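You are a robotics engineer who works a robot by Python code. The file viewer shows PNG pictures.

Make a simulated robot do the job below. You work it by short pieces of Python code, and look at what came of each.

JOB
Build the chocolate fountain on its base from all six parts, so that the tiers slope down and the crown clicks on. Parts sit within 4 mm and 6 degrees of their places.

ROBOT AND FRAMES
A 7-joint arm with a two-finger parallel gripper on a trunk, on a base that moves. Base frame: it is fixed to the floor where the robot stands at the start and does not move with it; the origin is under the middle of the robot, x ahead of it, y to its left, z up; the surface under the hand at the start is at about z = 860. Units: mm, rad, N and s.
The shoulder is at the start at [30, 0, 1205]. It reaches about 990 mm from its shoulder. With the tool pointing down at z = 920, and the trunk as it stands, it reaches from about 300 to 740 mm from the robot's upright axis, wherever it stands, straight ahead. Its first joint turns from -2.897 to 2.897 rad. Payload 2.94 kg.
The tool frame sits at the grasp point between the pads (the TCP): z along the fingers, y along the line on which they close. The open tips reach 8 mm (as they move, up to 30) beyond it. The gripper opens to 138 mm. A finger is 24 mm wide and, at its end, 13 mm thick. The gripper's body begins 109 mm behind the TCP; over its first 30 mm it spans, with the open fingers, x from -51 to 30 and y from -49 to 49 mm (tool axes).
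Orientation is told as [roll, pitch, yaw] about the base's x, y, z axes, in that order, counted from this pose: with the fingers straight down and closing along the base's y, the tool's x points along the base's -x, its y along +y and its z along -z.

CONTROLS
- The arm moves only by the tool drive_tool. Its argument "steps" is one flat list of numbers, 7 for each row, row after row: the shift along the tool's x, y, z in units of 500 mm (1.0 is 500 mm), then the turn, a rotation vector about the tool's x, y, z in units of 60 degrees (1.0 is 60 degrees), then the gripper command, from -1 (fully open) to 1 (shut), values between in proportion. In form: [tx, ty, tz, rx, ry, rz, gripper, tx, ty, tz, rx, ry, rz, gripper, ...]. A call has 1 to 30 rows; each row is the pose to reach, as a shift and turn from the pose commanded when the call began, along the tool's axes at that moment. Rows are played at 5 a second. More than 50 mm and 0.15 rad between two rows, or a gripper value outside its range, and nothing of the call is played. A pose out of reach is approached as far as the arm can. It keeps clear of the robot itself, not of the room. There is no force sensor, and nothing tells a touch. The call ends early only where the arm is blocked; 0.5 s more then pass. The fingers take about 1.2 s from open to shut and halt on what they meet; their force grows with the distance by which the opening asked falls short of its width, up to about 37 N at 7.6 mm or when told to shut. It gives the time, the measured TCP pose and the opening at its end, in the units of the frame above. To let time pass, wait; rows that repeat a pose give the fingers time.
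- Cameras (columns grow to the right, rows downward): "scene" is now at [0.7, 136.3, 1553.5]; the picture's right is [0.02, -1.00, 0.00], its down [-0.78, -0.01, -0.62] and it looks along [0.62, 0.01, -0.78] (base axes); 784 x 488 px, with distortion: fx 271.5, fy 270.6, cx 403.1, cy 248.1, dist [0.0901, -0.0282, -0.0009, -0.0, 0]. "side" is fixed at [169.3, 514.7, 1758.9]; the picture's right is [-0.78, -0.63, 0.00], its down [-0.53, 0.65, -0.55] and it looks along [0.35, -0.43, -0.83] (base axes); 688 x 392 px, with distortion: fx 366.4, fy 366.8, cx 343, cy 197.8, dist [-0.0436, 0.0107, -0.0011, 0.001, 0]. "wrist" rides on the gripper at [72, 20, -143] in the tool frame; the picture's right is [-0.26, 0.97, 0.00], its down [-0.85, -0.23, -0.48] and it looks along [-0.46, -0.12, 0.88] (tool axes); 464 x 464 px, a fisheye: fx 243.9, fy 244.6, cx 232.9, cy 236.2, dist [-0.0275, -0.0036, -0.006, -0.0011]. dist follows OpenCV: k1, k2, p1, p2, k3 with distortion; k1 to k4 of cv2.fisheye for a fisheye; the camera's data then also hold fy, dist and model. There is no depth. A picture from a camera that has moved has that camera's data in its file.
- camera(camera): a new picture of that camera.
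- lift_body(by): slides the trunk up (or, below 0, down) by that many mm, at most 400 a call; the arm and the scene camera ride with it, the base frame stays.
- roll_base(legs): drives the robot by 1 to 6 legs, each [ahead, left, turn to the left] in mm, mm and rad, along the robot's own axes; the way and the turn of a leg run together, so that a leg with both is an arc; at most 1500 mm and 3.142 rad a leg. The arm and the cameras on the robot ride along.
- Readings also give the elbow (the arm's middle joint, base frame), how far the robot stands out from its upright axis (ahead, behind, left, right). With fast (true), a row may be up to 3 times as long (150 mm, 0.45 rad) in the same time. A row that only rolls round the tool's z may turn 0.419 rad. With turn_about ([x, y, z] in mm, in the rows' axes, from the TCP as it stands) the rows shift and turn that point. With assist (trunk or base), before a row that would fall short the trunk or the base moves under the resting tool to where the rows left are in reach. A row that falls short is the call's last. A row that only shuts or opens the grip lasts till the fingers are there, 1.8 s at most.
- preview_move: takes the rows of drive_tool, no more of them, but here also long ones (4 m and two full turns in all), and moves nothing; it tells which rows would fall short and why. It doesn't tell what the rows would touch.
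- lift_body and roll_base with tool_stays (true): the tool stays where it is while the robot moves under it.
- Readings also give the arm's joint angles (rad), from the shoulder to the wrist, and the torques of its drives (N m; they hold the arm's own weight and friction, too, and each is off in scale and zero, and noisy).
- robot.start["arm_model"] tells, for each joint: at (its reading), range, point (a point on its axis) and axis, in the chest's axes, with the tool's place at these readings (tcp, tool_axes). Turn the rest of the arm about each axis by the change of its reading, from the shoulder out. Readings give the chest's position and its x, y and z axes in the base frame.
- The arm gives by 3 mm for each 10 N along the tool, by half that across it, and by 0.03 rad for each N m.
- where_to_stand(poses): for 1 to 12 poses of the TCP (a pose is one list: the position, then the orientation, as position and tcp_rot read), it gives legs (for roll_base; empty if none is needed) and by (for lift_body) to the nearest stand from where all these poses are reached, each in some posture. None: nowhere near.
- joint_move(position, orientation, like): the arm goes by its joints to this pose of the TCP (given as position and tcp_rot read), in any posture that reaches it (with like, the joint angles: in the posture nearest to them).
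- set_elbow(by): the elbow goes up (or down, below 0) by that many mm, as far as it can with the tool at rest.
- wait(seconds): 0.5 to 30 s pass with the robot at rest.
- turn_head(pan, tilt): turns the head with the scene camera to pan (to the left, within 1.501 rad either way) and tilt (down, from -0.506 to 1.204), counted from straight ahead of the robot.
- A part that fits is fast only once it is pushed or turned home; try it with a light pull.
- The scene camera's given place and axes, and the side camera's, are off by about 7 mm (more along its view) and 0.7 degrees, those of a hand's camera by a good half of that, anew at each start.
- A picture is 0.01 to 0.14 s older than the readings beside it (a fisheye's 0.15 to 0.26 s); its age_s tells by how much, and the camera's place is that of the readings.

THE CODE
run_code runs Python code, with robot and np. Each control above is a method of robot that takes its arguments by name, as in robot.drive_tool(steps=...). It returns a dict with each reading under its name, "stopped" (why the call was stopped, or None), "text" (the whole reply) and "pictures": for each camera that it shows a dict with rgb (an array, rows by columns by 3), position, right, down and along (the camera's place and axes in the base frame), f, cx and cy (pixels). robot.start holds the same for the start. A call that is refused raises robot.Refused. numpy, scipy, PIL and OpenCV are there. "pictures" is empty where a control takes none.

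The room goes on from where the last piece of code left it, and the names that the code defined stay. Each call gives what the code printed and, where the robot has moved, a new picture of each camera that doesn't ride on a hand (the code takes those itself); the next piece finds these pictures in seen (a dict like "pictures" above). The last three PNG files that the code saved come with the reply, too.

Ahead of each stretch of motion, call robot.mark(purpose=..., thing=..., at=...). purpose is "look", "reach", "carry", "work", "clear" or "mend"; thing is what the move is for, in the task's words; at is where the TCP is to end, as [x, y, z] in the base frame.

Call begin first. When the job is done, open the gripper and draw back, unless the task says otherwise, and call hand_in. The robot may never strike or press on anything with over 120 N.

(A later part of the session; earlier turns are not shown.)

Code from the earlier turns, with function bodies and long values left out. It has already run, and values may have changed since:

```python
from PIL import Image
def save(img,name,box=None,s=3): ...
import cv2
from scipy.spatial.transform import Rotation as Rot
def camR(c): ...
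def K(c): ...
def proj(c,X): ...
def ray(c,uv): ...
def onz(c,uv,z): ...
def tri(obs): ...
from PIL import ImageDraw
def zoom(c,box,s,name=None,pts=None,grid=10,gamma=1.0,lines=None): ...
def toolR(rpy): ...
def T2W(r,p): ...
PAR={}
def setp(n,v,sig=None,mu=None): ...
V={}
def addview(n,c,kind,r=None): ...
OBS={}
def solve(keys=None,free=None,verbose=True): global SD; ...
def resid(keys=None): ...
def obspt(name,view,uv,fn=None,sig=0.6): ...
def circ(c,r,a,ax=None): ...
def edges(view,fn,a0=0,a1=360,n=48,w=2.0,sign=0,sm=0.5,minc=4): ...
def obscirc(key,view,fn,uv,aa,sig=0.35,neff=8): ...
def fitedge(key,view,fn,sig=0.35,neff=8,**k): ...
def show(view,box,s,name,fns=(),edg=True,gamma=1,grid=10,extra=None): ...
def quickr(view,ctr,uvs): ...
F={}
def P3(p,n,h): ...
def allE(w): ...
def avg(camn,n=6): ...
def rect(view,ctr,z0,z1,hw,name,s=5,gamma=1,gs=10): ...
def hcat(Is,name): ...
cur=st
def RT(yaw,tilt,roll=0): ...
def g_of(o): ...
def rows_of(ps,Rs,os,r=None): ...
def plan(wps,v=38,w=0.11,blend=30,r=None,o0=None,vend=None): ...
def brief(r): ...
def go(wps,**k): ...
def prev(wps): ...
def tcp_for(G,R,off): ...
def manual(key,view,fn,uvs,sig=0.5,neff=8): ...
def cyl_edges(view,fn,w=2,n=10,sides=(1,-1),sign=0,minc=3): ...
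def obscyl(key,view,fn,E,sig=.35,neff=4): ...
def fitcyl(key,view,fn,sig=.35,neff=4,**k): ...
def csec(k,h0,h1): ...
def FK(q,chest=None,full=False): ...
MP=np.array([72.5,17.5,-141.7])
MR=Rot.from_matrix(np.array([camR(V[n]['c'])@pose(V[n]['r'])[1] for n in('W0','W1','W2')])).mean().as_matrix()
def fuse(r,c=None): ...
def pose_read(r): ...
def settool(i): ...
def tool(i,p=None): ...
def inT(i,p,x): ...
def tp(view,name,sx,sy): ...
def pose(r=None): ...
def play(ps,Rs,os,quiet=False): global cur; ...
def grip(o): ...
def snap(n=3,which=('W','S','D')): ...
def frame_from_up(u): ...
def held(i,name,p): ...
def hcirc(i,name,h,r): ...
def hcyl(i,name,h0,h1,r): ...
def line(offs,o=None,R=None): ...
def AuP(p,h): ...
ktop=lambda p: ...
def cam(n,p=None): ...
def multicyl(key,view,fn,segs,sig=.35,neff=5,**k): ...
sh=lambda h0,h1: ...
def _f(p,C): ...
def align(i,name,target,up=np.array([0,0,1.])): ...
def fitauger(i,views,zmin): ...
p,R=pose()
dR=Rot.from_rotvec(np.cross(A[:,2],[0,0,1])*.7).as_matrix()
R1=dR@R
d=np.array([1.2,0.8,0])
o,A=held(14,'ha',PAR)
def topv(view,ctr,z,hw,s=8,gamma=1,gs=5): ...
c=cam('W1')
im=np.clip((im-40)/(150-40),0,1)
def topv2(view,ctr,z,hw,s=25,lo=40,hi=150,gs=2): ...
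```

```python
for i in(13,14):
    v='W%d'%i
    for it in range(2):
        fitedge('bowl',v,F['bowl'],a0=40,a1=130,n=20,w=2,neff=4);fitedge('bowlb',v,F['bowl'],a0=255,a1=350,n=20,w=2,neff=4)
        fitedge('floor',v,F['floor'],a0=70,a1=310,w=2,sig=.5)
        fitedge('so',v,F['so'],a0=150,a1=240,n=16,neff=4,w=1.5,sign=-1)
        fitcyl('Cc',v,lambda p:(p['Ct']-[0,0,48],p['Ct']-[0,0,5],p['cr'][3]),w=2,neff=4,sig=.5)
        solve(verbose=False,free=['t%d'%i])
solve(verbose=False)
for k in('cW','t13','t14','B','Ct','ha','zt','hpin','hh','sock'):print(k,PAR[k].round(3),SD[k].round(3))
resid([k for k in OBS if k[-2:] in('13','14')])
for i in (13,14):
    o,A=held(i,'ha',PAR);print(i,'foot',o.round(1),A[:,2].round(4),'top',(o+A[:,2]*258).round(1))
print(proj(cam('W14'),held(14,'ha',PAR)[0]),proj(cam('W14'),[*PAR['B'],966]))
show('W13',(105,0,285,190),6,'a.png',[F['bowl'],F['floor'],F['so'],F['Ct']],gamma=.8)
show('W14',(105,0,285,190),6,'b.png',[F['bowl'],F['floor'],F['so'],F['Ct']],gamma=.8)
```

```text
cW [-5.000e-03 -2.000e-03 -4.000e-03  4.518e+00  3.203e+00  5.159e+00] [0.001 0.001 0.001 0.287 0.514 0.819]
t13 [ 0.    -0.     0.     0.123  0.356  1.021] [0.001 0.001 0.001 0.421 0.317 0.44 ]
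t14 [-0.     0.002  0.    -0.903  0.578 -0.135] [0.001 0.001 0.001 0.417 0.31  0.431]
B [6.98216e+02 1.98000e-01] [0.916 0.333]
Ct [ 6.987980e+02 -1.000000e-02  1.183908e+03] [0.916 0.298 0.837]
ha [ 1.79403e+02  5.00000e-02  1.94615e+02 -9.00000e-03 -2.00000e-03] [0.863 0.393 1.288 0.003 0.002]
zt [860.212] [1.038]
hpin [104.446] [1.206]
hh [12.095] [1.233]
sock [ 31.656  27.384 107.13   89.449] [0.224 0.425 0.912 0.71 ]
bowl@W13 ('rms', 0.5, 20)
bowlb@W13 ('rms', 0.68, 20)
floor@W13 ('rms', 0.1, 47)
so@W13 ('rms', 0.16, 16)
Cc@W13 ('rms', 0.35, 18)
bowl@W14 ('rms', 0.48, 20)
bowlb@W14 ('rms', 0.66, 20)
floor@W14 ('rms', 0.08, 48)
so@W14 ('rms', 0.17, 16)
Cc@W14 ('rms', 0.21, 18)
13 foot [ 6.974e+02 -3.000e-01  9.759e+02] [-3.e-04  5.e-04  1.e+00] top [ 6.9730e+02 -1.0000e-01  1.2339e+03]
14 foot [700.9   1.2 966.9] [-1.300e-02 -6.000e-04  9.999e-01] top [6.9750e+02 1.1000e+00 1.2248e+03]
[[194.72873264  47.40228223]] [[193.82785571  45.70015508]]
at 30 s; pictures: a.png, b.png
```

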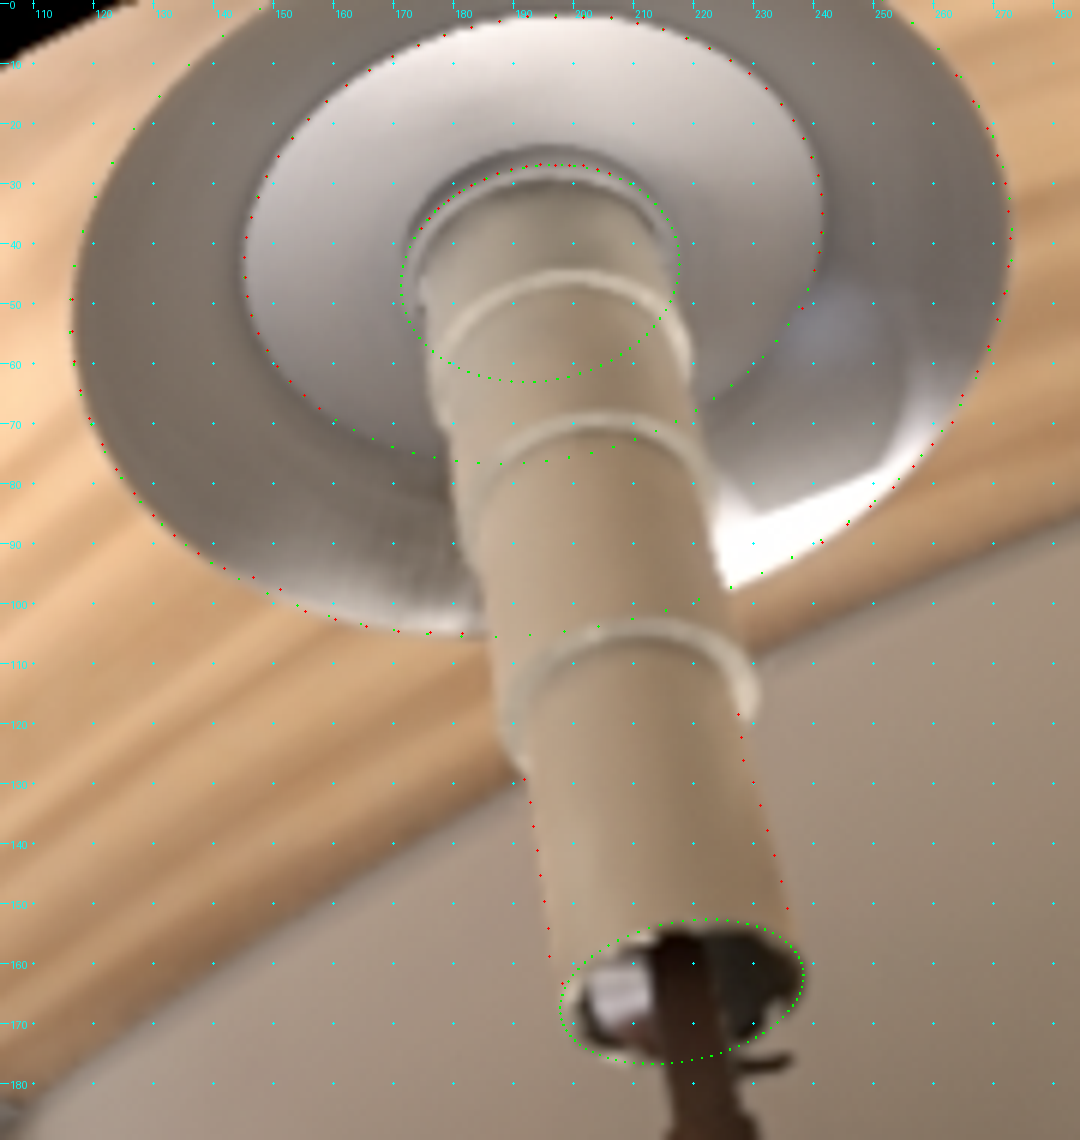

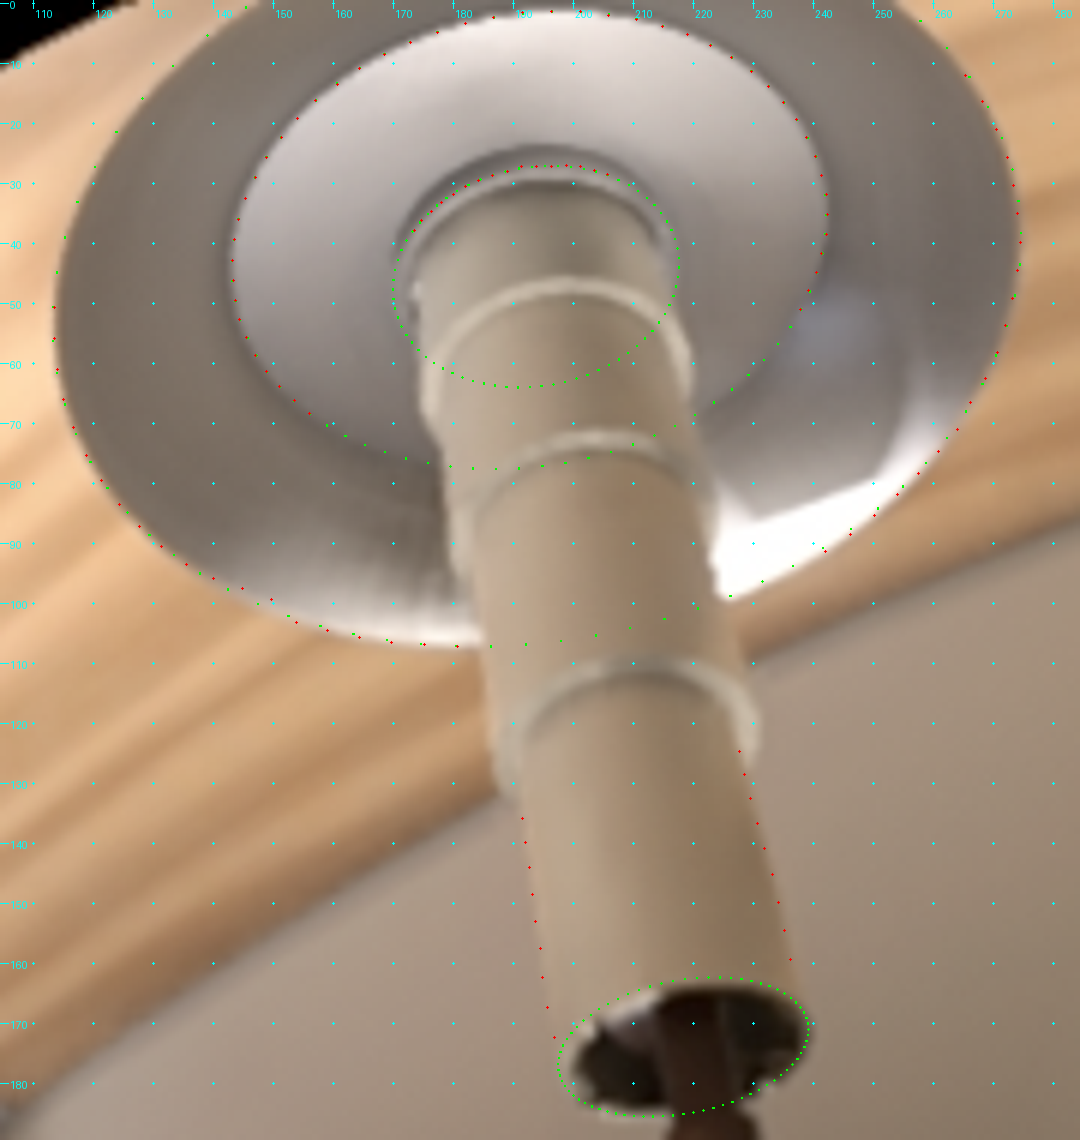

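```python
robot.mark(purpose='mend',thing='auger',at=[689.0,-2.5,1215.0])
p,R=pose()
dR=Rot.from_rotvec(np.cross(np.array([-1.2,0.4,0])/255,[0,0,1.])).as_matrix()
print('foot shift by turn',(dR@np.array([0,0,-255.])-[0,0,-255]).round(2))
R1=dR@R;d=np.array([0.2,-0.7,0])
play([p+d*f+[0,0,z] for f,z in((.5,7),(1,12),(1,10),(1,7.5))],[R1]*4,[0]*4)
def fitbase(i):
    v='W%d'%i
    for it in range(2):
        fitedge('bowl',v,F['bowl'],a0=40,a1=130,n=20,w=2,neff=4);fitedge('bowlb',v,F['bowl'],a0=255,a1=350,n=20,w=2,neff=4)
        fitedge('floor',v,F['floor'],a0=70,a1=310,w=2,sig=.5)
        fitedge('so',v,F['so'],a0=150,a1=240,n=16,neff=4,w=1.5,sign=-1)
        fitcyl('Cc',v,lambda p:(p['Ct']-[0,0,48],p['Ct']-[0,0,5],p['cr'][3]),w=2,neff=4,sig=.5)
        solve([k for k in OBS if k.endswith(v)],verbose=False,free=['t%d'%i])
    o,A=held(i,'ha',PAR);print(i,'foot-B',(o-[*PAR['B'],0]).round(1),'top-Ct',(o+A[:,2]*258-PAR['Ct']).round(1))
i=snap(4);fitbase(i)
hcat([rect(v+str(i),PAR['Ct'],1150,1260,30,None,7,0.7) for v in 'SDW'],'a.png')
zoom(cam('W%d'%i),(180,140,270,240),8,'b.png',gamma=.6)
```

```text
foot shift by turn [-1.2  0.4  0. ]
t 31.6 pos [689.0, -2.1, 1232.8] rot [0.003, -0.778, 0.246] open 12.1 stopped None 
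 q [0.442, 0.337, 0.424, 1.674, 0.246, 0.428, -0.524] 
 tau [-1.06, -17.05, 1.24, -8.96, 0.05, -1.09, 0.18] chest [0.0, 0.4, 1204.5] elbow [168.8, -51.0, 1531.8]
 est [ 689.5   -2.3 1232.8] [  0.19 -44.55  14.06] aim [ 689.7   -2.6 1238.9]
snap 15 [ 689.4   -1.9 1232.3] [0.4 0.5 0.7]
15 foot-B [-3.000e-01  2.000e-01  9.682e+02] top-Ct [-0.4  0.1 42.3]
at 32 s; pictures: scene, side, a.png, b.png
```

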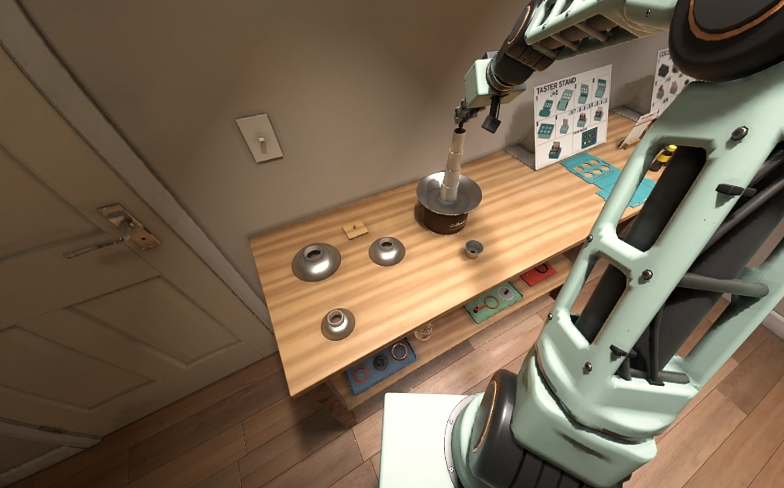

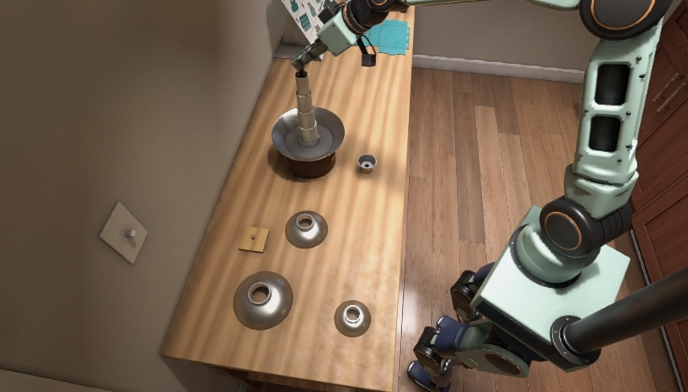

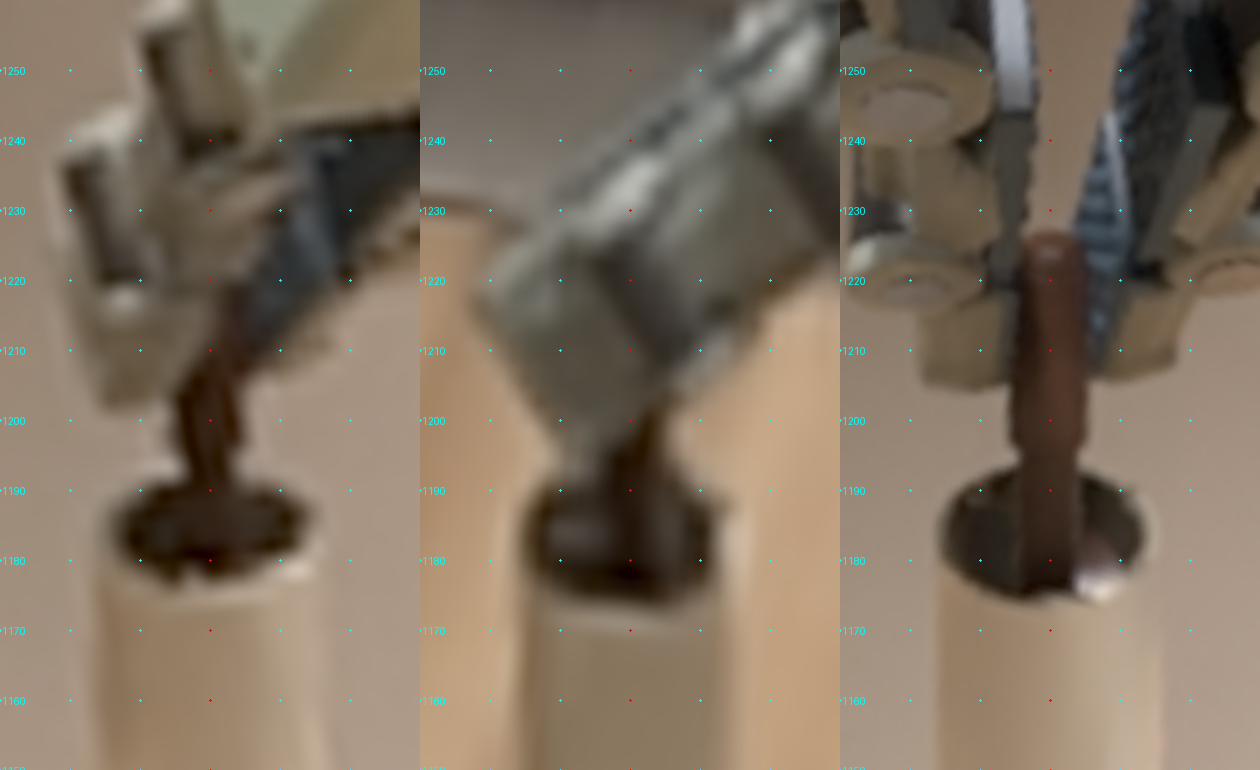

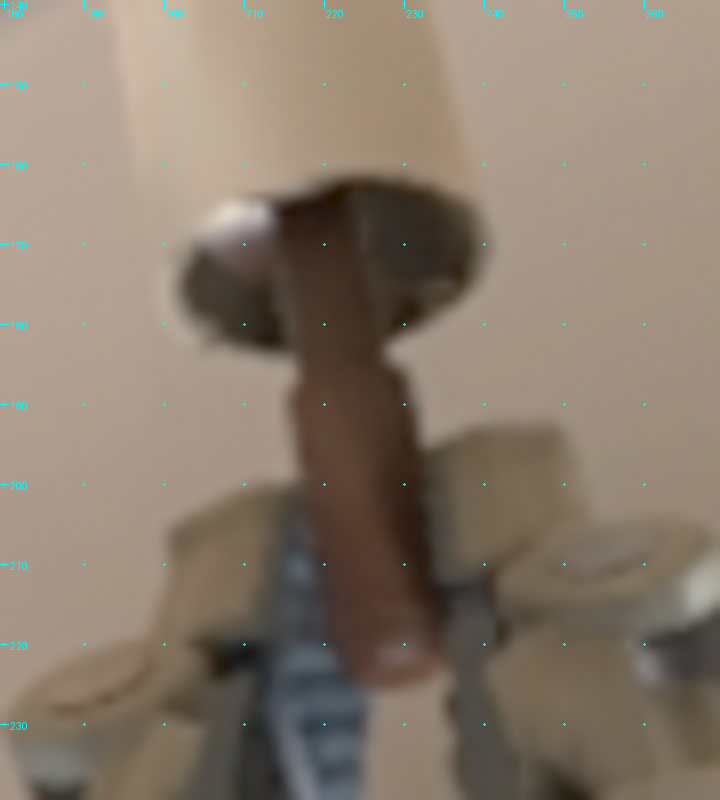

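```python
line([[0.1,0,-2],[0.1,0,-3.5],[0.1,0,-5]])
i=snap(3);fitbase(i)
```

```text
t 32.6 pos [690.2, -3.7, 1227.8] rot [-0.006, -0.777, 0.251] open 12.1 stopped None 
 q [0.44, 0.34, 0.422, 1.682, 0.244, 0.412, -0.527] 
 tau [-1.27, -16.81, 1.61, -8.67, 0.2, -0.86, 0.25] chest [0.1, 0.3, 1204.5] elbow [169.5, -52.8, 1532.8]
 est [ 690.4   -3.5 1228.6] [ -0.31 -44.61  14.33] aim [ 689.5   -1.9 1227.3]
snap 16 [ 689.9   -2.8 1227.8] [0.8 1.  1.2]
16 foot-B [ 9.000e-01 -1.200e+00  9.639e+02] top-Ct [ 0.1 -0.4 38. ]
at 33 s; pictures: scene, side
```

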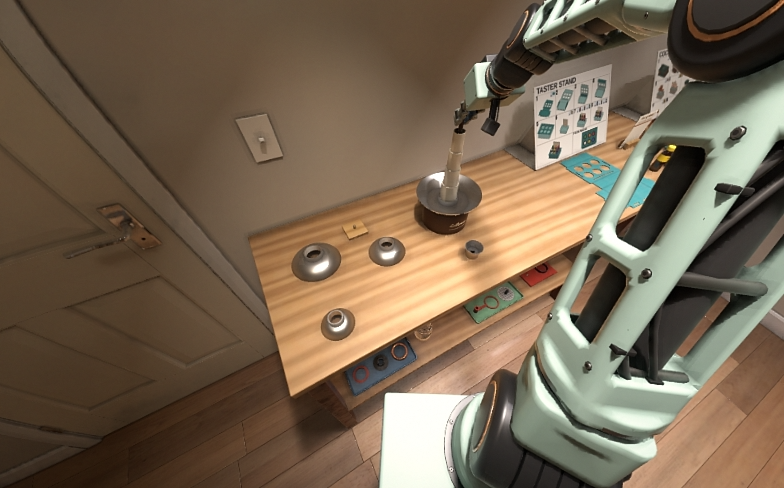

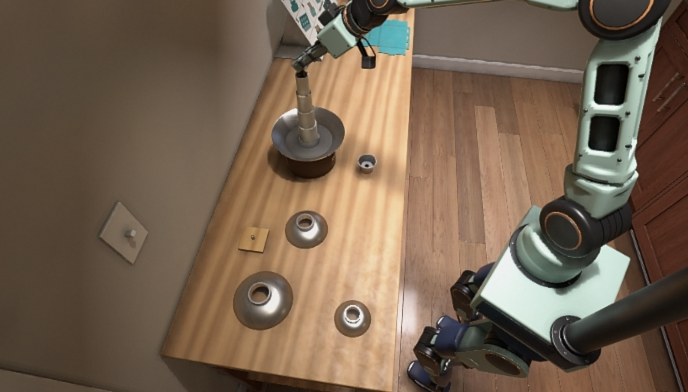

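```python
line([[0.3,-0.3,-2],[0.4,-0.5,-4],[0.4,-0.5,-6]])
i=snap(3);fitbase(i)
```

```text
t 33.4 pos [691.6, -3.0, 1221.9] rot [-0.004, -0.777, 0.249] open 12.1 stopped None 
 q [0.445, 0.347, 0.428, 1.691, 0.248, 0.4, -0.536] 
 tau [-1.05, -17.13, 1.61, -8.62, 0.15, -0.91, 0.21] chest [0.0, 0.4, 1204.5] elbow [170.7, -52.2, 1530.7]
 est [ 691.    -3.  1222.6] [ -0.19 -44.57  14.3 ] aim [ 690.3   -3.3 1221.8]
snap 17 [ 690.4   -2.6 1222.3] [1.  0.5 0.7]
17 foot-B [ 7.000e-01 -1.300e+00  9.584e+02] top-Ct [ 0.5 -0.5 32.5]
at 33 s; pictures: scene, side
```

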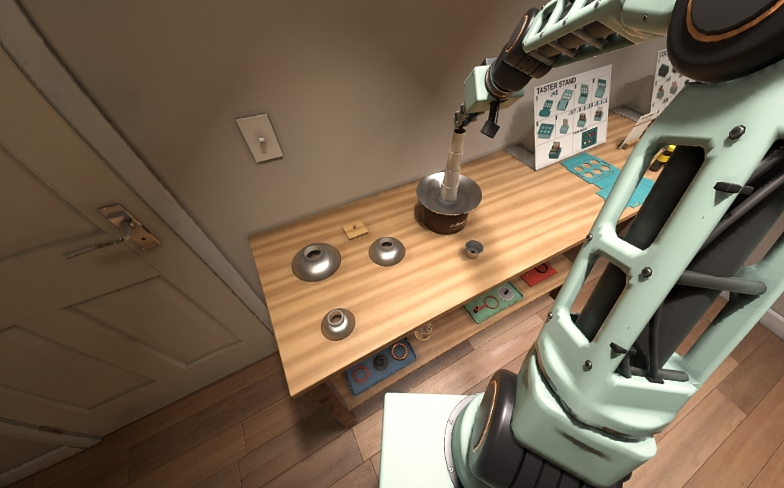

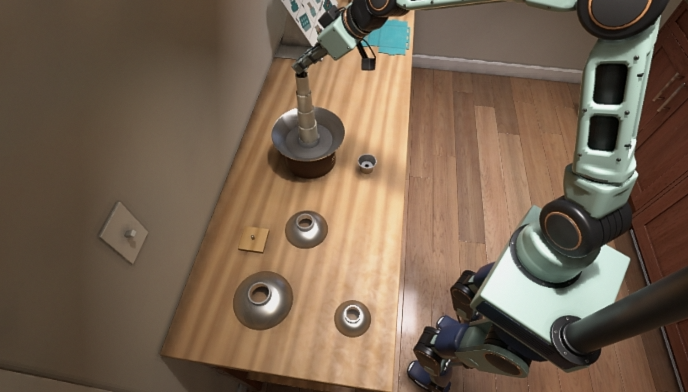

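```python
line([[0,0,-3],[0,0,-6],[0,0,-8.5],[0,0,-10.5]])
i=snap(3);fitbase(i)
hcat([rect(v+str(i),PAR['Ct'],1150,1260,30,None,7,0.7) for v in 'SDW'],'a.png')
```

```text
t 34.4 pos [689.4, -3.7, 1214.6] rot [-0.001, -0.781, 0.25] open 12.1 stopped None 
 q [0.45, 0.358, 0.433, 1.703, 0.253, 0.377, -0.546] 
 tau [-0.85, -13.77, 1.43, -6.2, 0.05, -0.48, 0.13] chest [-1.6, 0.1, 1204.6] elbow [177.7, -55.3, 1532.7]
 est [ 690.3   -3.8 1214.8] [ -0.08 -44.74  14.25] aim [ 690.4   -2.6 1211.8]
snap 18 [ 690.2   -3.5 1214.8] [0.8 0.5 0.2]
18 foot-B [  1.   -1.2 950. ] top-Ct [ 0.2 -0.9 24.1]
at 34 s; pictures: scene, side, a.png
```

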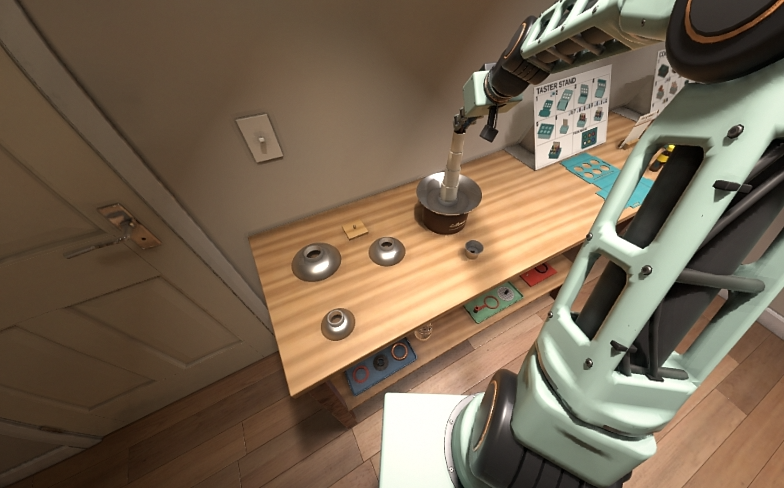

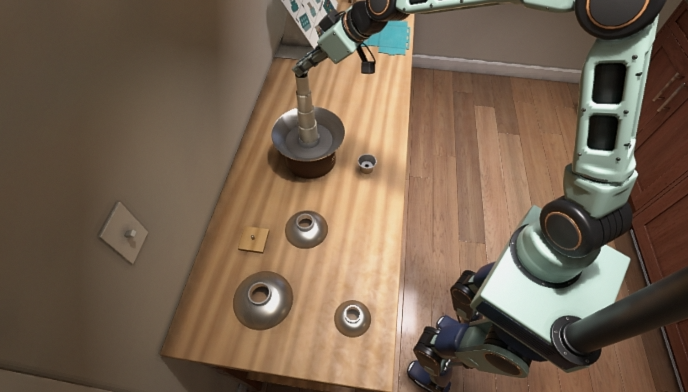

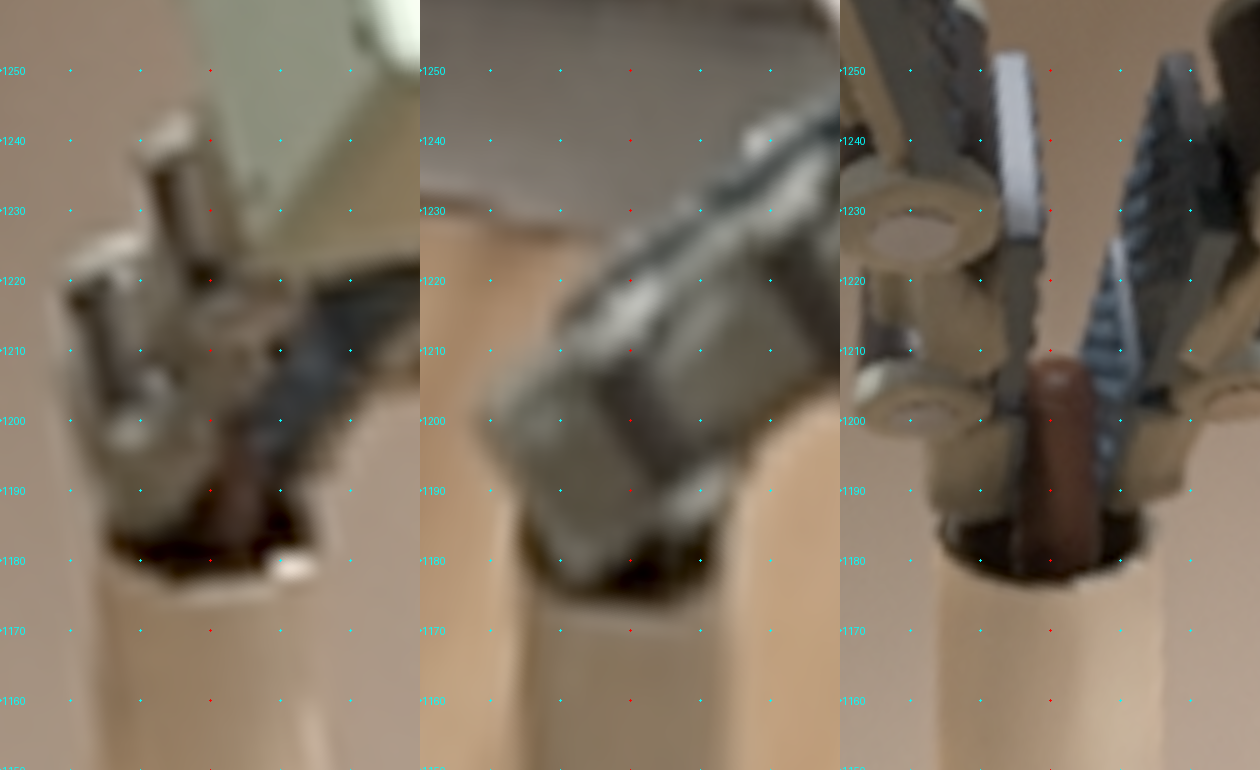

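```python
print(cur['chest axes'],cur['robot x, y, heading'])
def fuse(r,c=None):
    p1,R1=pose_read(r);p2,R2=FK(r['joint angles'],np.zeros(3));Ca=np.array(r['chest axes'],float).T;u,s_,vt=np.linalg.svd(Ca);Ca=u@vt
    p2=Ca@p2+np.array(r['chest position']);R2=Ca@R2
    ps=[p1,p2];Rs=[R1,R2]
    if c is not None: Rs.append(camR(c).T@MR)
    R=Rot.from_matrix(np.array(Rs)).mean().as_matrix()
    if c is not None: ps.append(np.array(c['position'])-R@MP)
    return np.mean(ps,0),R,np.array(ps)
for n in('W6','W14','W18'): print(fuse(V[n]['r'],V[n]['c'])[2].round(1).tolist(),V[n]['r']['chest axes'])
hcat([rect('S0',PAR['L'],820,930,85,None,4,.8),rect('W0',PAR['L'],820,930,85,None,4,.8)],'a.png')
hcat([rect('S0',PAR['M'],820,930,70,None,4,.8),rect('D0',PAR['M'],820,930,70,None,4,.8),rect('W0',PAR['Sm'],820,930,55,None,4,.8)],'b.png')
RL=RT(40,45);GL=np.r_[PAR['L'],PAR['zt'][0]+36];pL=tcp_for(GL,RL,[12,0,29]);preL=pL-RL[:,2]*80
p,R=pose();back=p-R[:,2]*60+[0,0,4]
prev([(back,R,40),(preL,RL,84),(pL,RL,84)])
```

```text
[[1.0, 0.0, 0.0006], [0.0, 1.0, 0.0], [-0.0006, 0.0, 1.0]] [-1.3, 2.3, 0.004]
[[692.9, -2.0, 1113.8], [691.7, -1.4, 1114.3], [690.6, -0.3, 1112.9]] [[1.0, 0.0, 0.0005], [0.0, 1.0, 0.0], [-0.0005, 0.0, 1.0]]
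[[689.8, -2.1, 1231.3], [689.4, -3.1, 1233.1], [688.2, -0.5, 1230.7]] [[1.0, 0.0, 0.0011], [0.0, 1.0, 0.0], [-0.0011, 0.0, 1.0]]
[[689.4, -3.7, 1214.6], [689.5, -3.3, 1214.8], [689.8, -2.7, 1214.7]] [[1.0, 0.0, 0.0006], [0.0, 1.0, 0.0], [-0.0006, 0.0, 1.0]]
every row is in reach
at 34 s; pictures: scene, side, a.png, b.png
```

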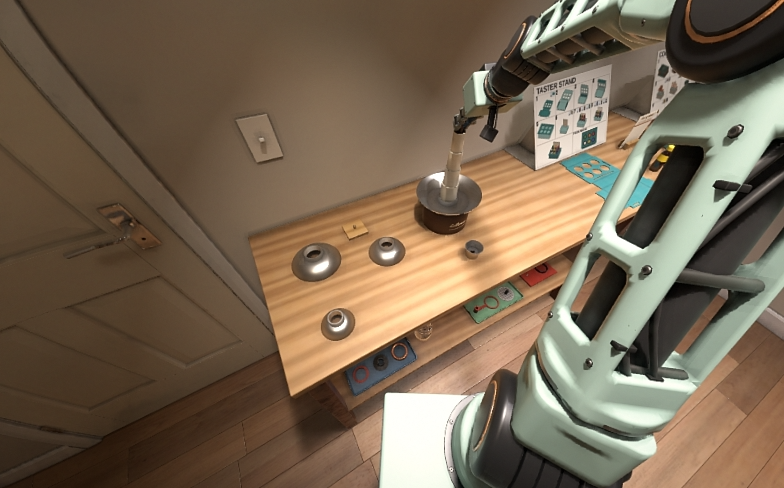

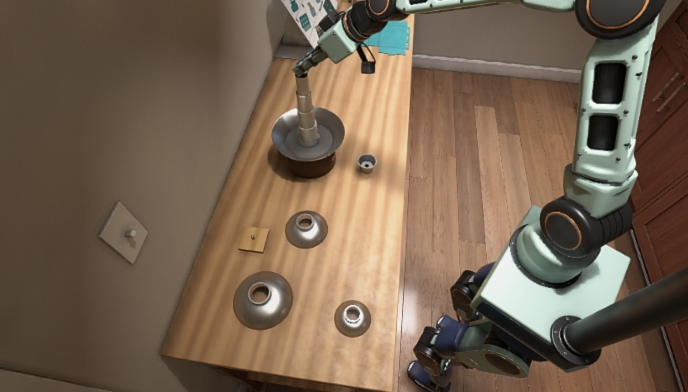

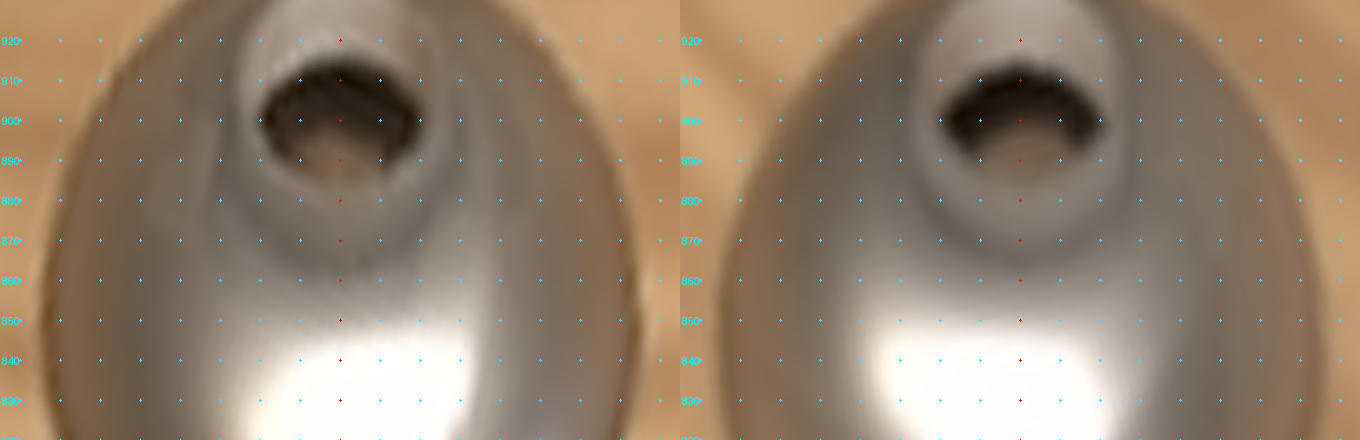

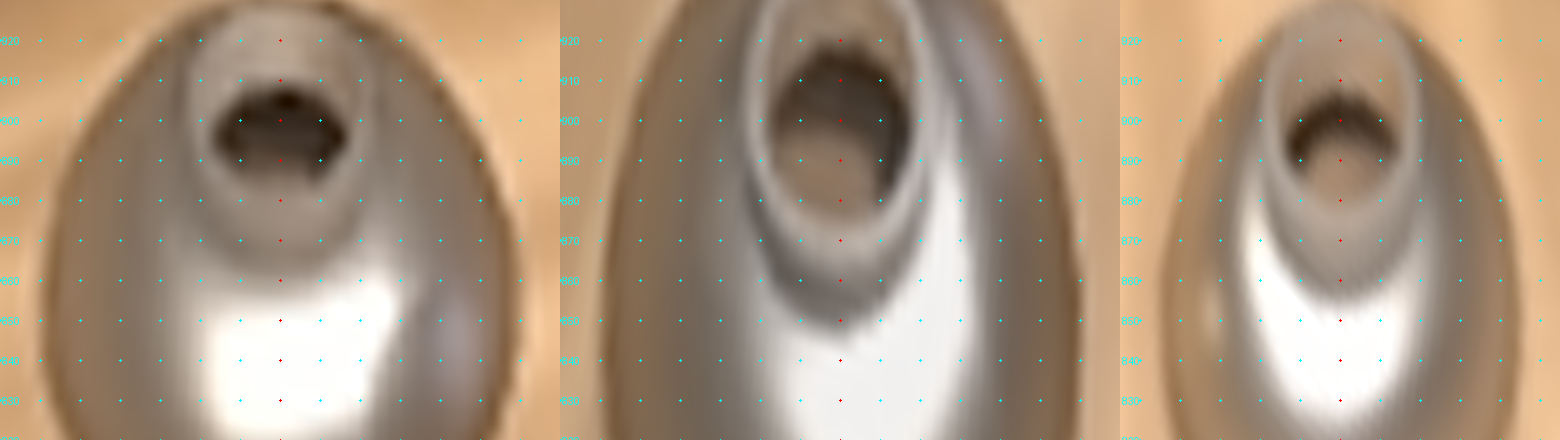

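```python
robot.mark(purpose='clear',thing='auger',at=[float(x) for x in back])
ps,Rs,os=plan([(p-R[:,2]*55,R,44)],v=30,o0=40)
play([p+[0,0,3],p+[0,0,3.5]]+list(ps+[0,0,3.5]),[R,R]+Rs,[28,40]+list(os))
robot.mark(purpose='reach',thing='large tier',at=[float(x) for x in pL])
go([(preL,RL,84)],v=42)
i=snap()
show('W19',(0,0,464,464),2,'a.png',[F['Lrim'],F['Lco'],F['Mrim']],grid=0)
hcat([rect(v+str(i),PAR['Ct'],1150,1260,30,None,7,0.7) for v in 'SD'],'b.png')
```

```text
t 36.6 pos [652.8, -13.3, 1253.7] rot [-0.003, -0.785, 0.25] open 43.5 stopped None 
 q [0.555, 0.22, 0.489, 1.773, 0.347, 0.454, -0.62] 
 tau [-0.77, -14.98, 1.2, -8.41, 0.14, -1.1, 0.16] chest [-0.4, -0.4, 1204.1] elbow [131.6, -44.3, 1550.8]
 est [ 652.3  -12.6 1253.2] [ -0.15 -44.92  14.3 ] aim [ 652.6  -12.9 1257.3]
t 40.1 pos [444.0, 366.5, 983.5] rot [0.004, -0.786, 0.693] open 83.2 stopped None 
 q [-0.091, 0.695, 0.738, 2.265, 0.581, -0.592, -0.819] 
 tau [-0.52, -16.47, 4.24, -3.54, -0.53, -0.76, 0.16] chest [-0.4, -0.5, 1204.1] elbow [276.4, 46.1, 1465.8]
 est [444.1 366.8 982.9] [  0.24 -44.99  39.7 ] aim [445.4 367.3 981.8]
snap 19 [443.8 367.  982.6] [0.5 0.3 0.7]
at 40 s; pictures: scene, side, a.png, b.png
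```

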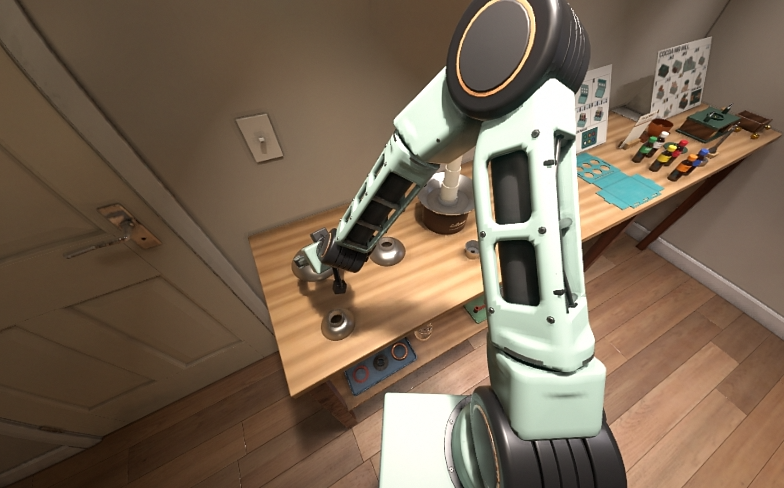

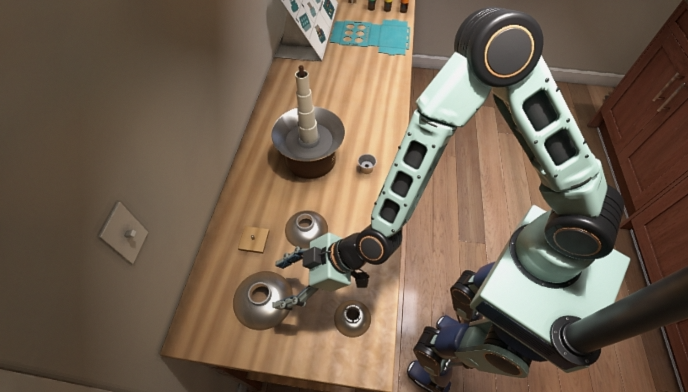

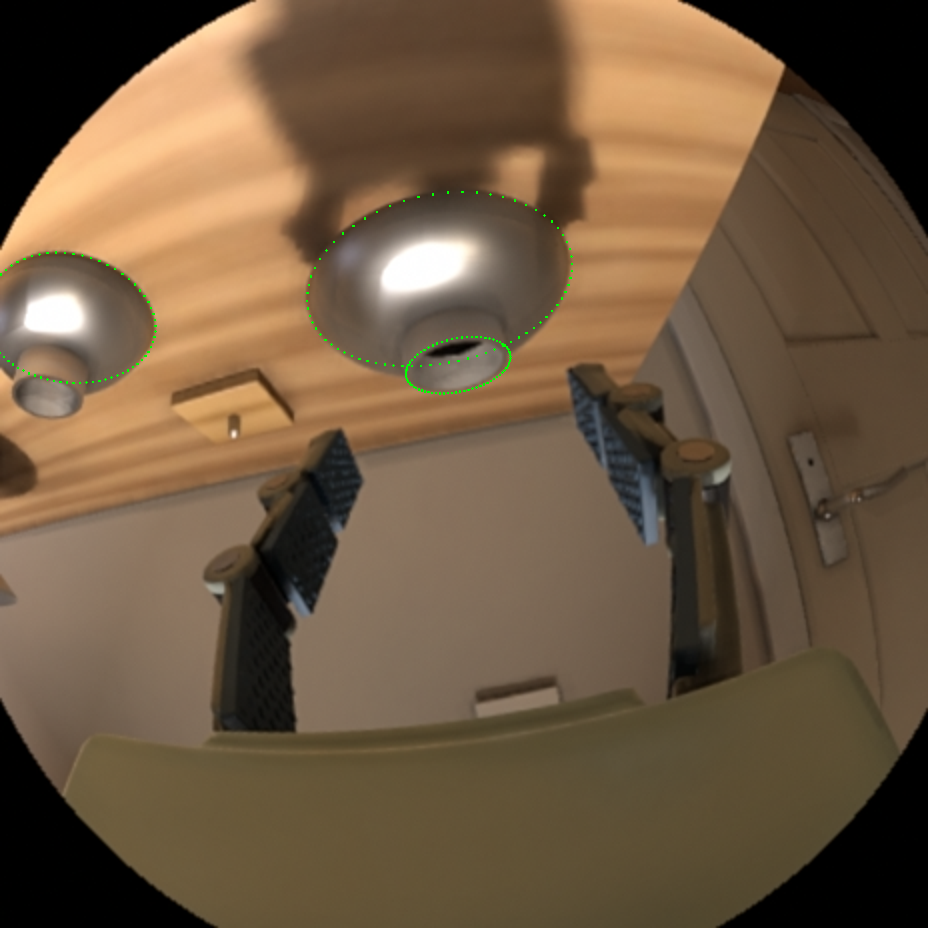

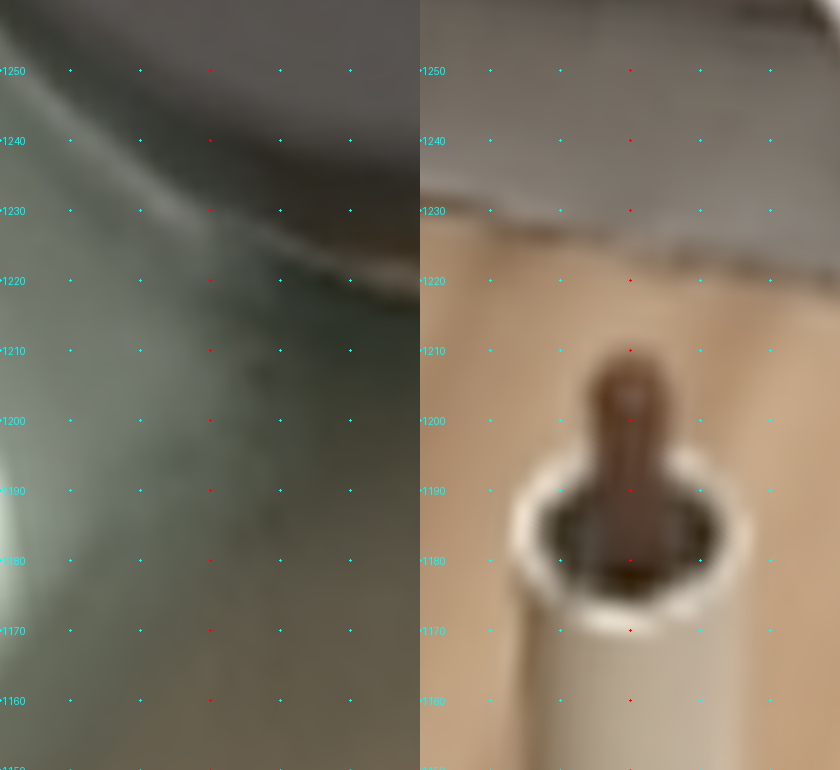

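```python
zoom(cam('W19'),(185,140,275,205),13,'a.png',gamma=.7)
zoom(cam('W19'),(0,120,90,215),10,'b.png',gamma=.7)
hcat([rect('W19',PAR['L'],850,935,45,None,8,.7,gs=5),rect('W19',PAR['M'],850,935,45,None,8,.7,gs=5)],'c.png')
```

```text
at 40 s; pictures: a.png, b.png, c.png
```

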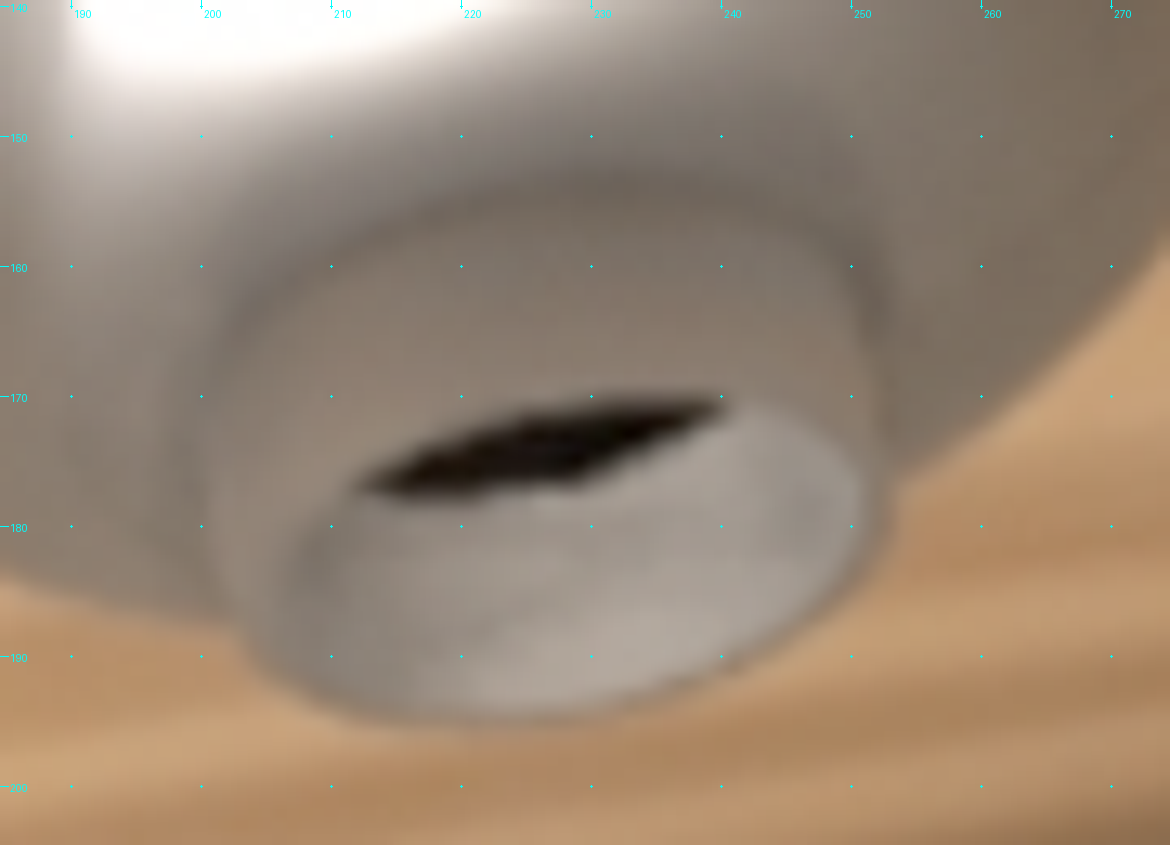

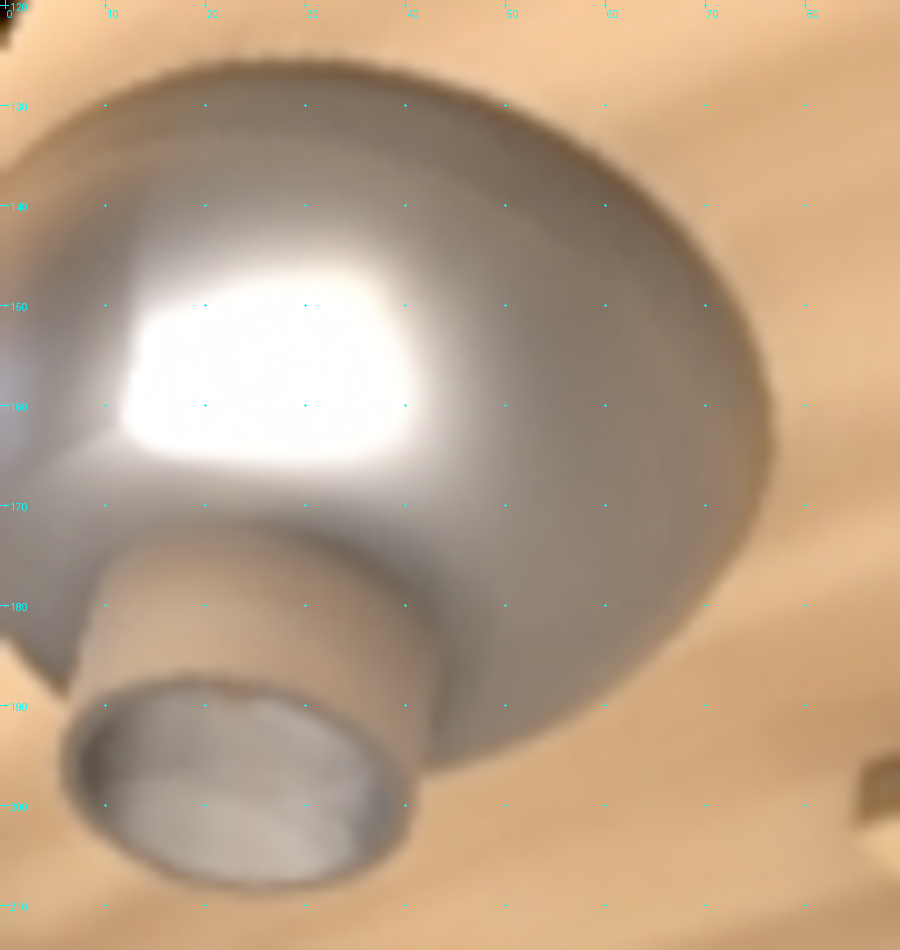

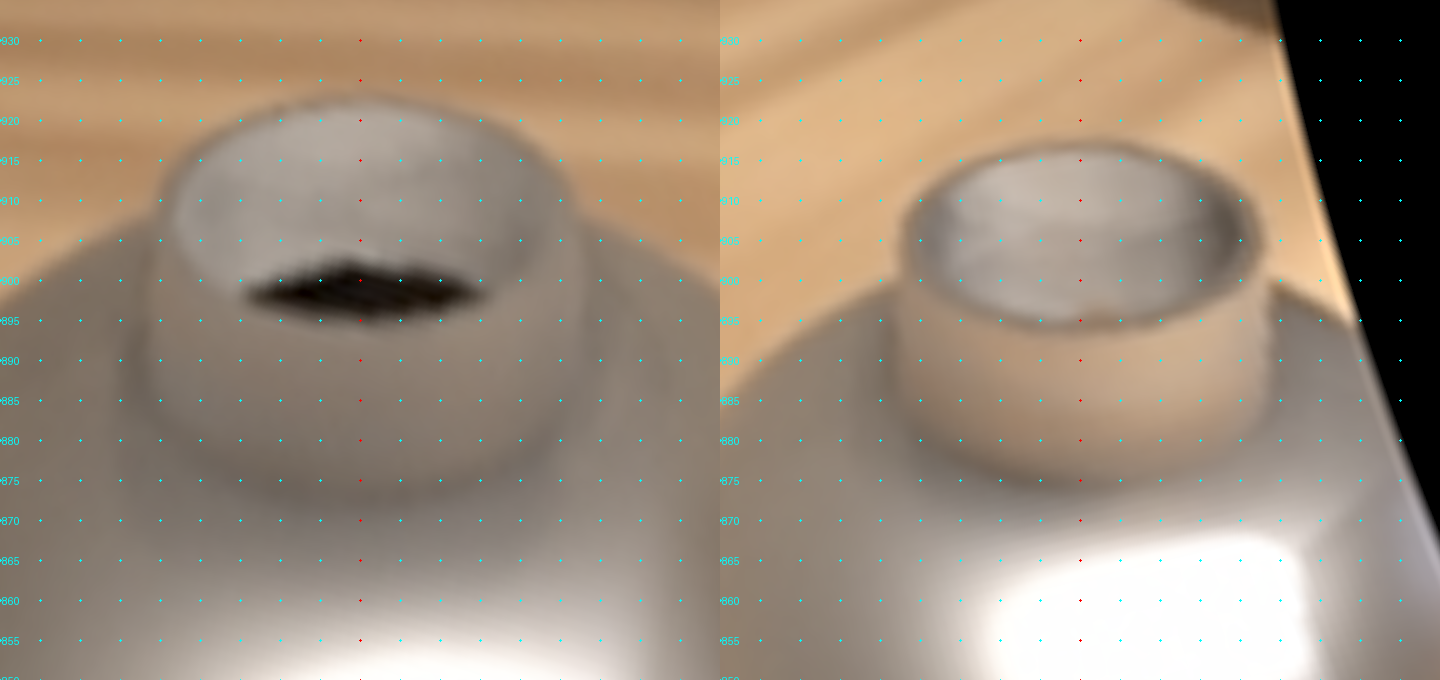

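```python
setp('hcb',[31,28,25],8);setp('hib',[29,26,23],8)
for j,n in enumerate(['L','M','Sm']):
    F[n+'cb']=lambda p,j=j,n=n:(P3(p,n,p['hcb'][j]),p['colr'][j]);F[n+'ci']=lambda p,j=j,n=n:(P3(p,n,p['hts'][j]),p['coli'][j]);F[n+'ib']=lambda p,j=j,n=n:(P3(p,n,p['hib'][j]),p['coli'][j])
for it in range(3):
    fitedge('Lrim','W19',F['Lrim'],a0=130,a1=320,w=2,sig=.5);fitedge('Mrim','W19',F['Mrim'],a0=80,a1=220,w=2,sig=.5,neff=5,sign=1)
    fitedge('Lco','W19',F['Lco'],a0=-40,a1=120,n=30,w=2,neff=6);fitedge('Mco','W19',F['Mco'],a0=-80,a1=85,n=30,w=2,neff=6)
    manual('Lcb','W19',F['Lcb'],[(204,164),(211,158.3),(220,154.8),(230,153.2),(240,154.3),(247,157.5)],.8,4)
    manual('Mcb','W19',F['Mcb'],[(13,173.7),(20,171.9),(28,172.3),(36,175.6),(41,180)],.8,4)
    manual('Lci','W19',F['Lci'],[(213,175.7),(218,173.2),(225,171),(232,170),(238,170),(246,172.6),(250.7,178),(205.7,186)],.6,6)
    manual('Mci','W19',F['Mci'],[(7.6,196),(13,189.5),(20,188.4),(28,189.7),(36,194.5),(38.8,200)],.7,5)
    manual('Lib','W19',F['Lib'],[(216,178.3),(222,177.8),(229,176.8),(235,173.8)],.7,3)
    obspt('h1','W19',(129.0,187.6),lambda p:P3(p,'h1',p['hh'][0]),1.5)
    solve(verbose=False)
for k in('cW','t19','zt','L','M','hts','hcb','hib','colr','coli','rims'):print(k,PAR[k].round(3),SD[k].round(3))
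resid([k for k in OBS if k.endswith('19')])
show('W19',(0,85,300,215),5,'a.png',[F[k] for k in('Lrim','Lco','Lci','Lcb','Lib','Mrim','Mco','Mci','Mcb')],gamma=.8,grid=0)
```

```text
cW [-4.000e-03 -2.000e-03 -3.000e-03  4.521e+00  3.255e+00  5.336e+00] [0.001 0.001 0.001 0.271 0.504 0.773]
t19 [ 0.    -0.001  0.     0.058  0.288  0.486] [0.001 0.001 0.001 0.463 0.434 0.478]
zt [859.785] [0.93]
L [498.322 411.2  ] [0.833 0.658]
M [545.587 195.058] [0.835 0.452]
hts [49.564 46.139 43.408] [0.703 0.685 2.195]
hcb [33.182 29.826 25.   ] [0.948 0.852 8.   ]
hib [29.35 26.   23.  ] [0.873 8.    8.   ]
colr [27.026 23.364 20.   ] [0.498 0.323 4.   ]
coli [22.7   19.669 16.6  ] [0.416 0.523 3.   ]
rims [74.808 59.791 44.808] [0.2   0.191 0.194]
Lrim@W19 ('rms', 0.37, 43)
Mrim@W19 ('rms', 0.17, 48)
Lco@W19 ('rms', 0.94, 30)
Mco@W19 ('rms', 0.84, 30)
Lcb@W19 ('rms', 0.23, 6)
Mcb@W19 ('rms', 0.18, 5)
Lci@W19 ('rms', 0.55, 8)
Mci@W19 ('rms', 0.52, 6)
Lib@W19 [-0.6, 0.1, -0.2, 0.7]
h1@W19 [-0.4, 1.4]
at 40 s; pictures: a.png
```

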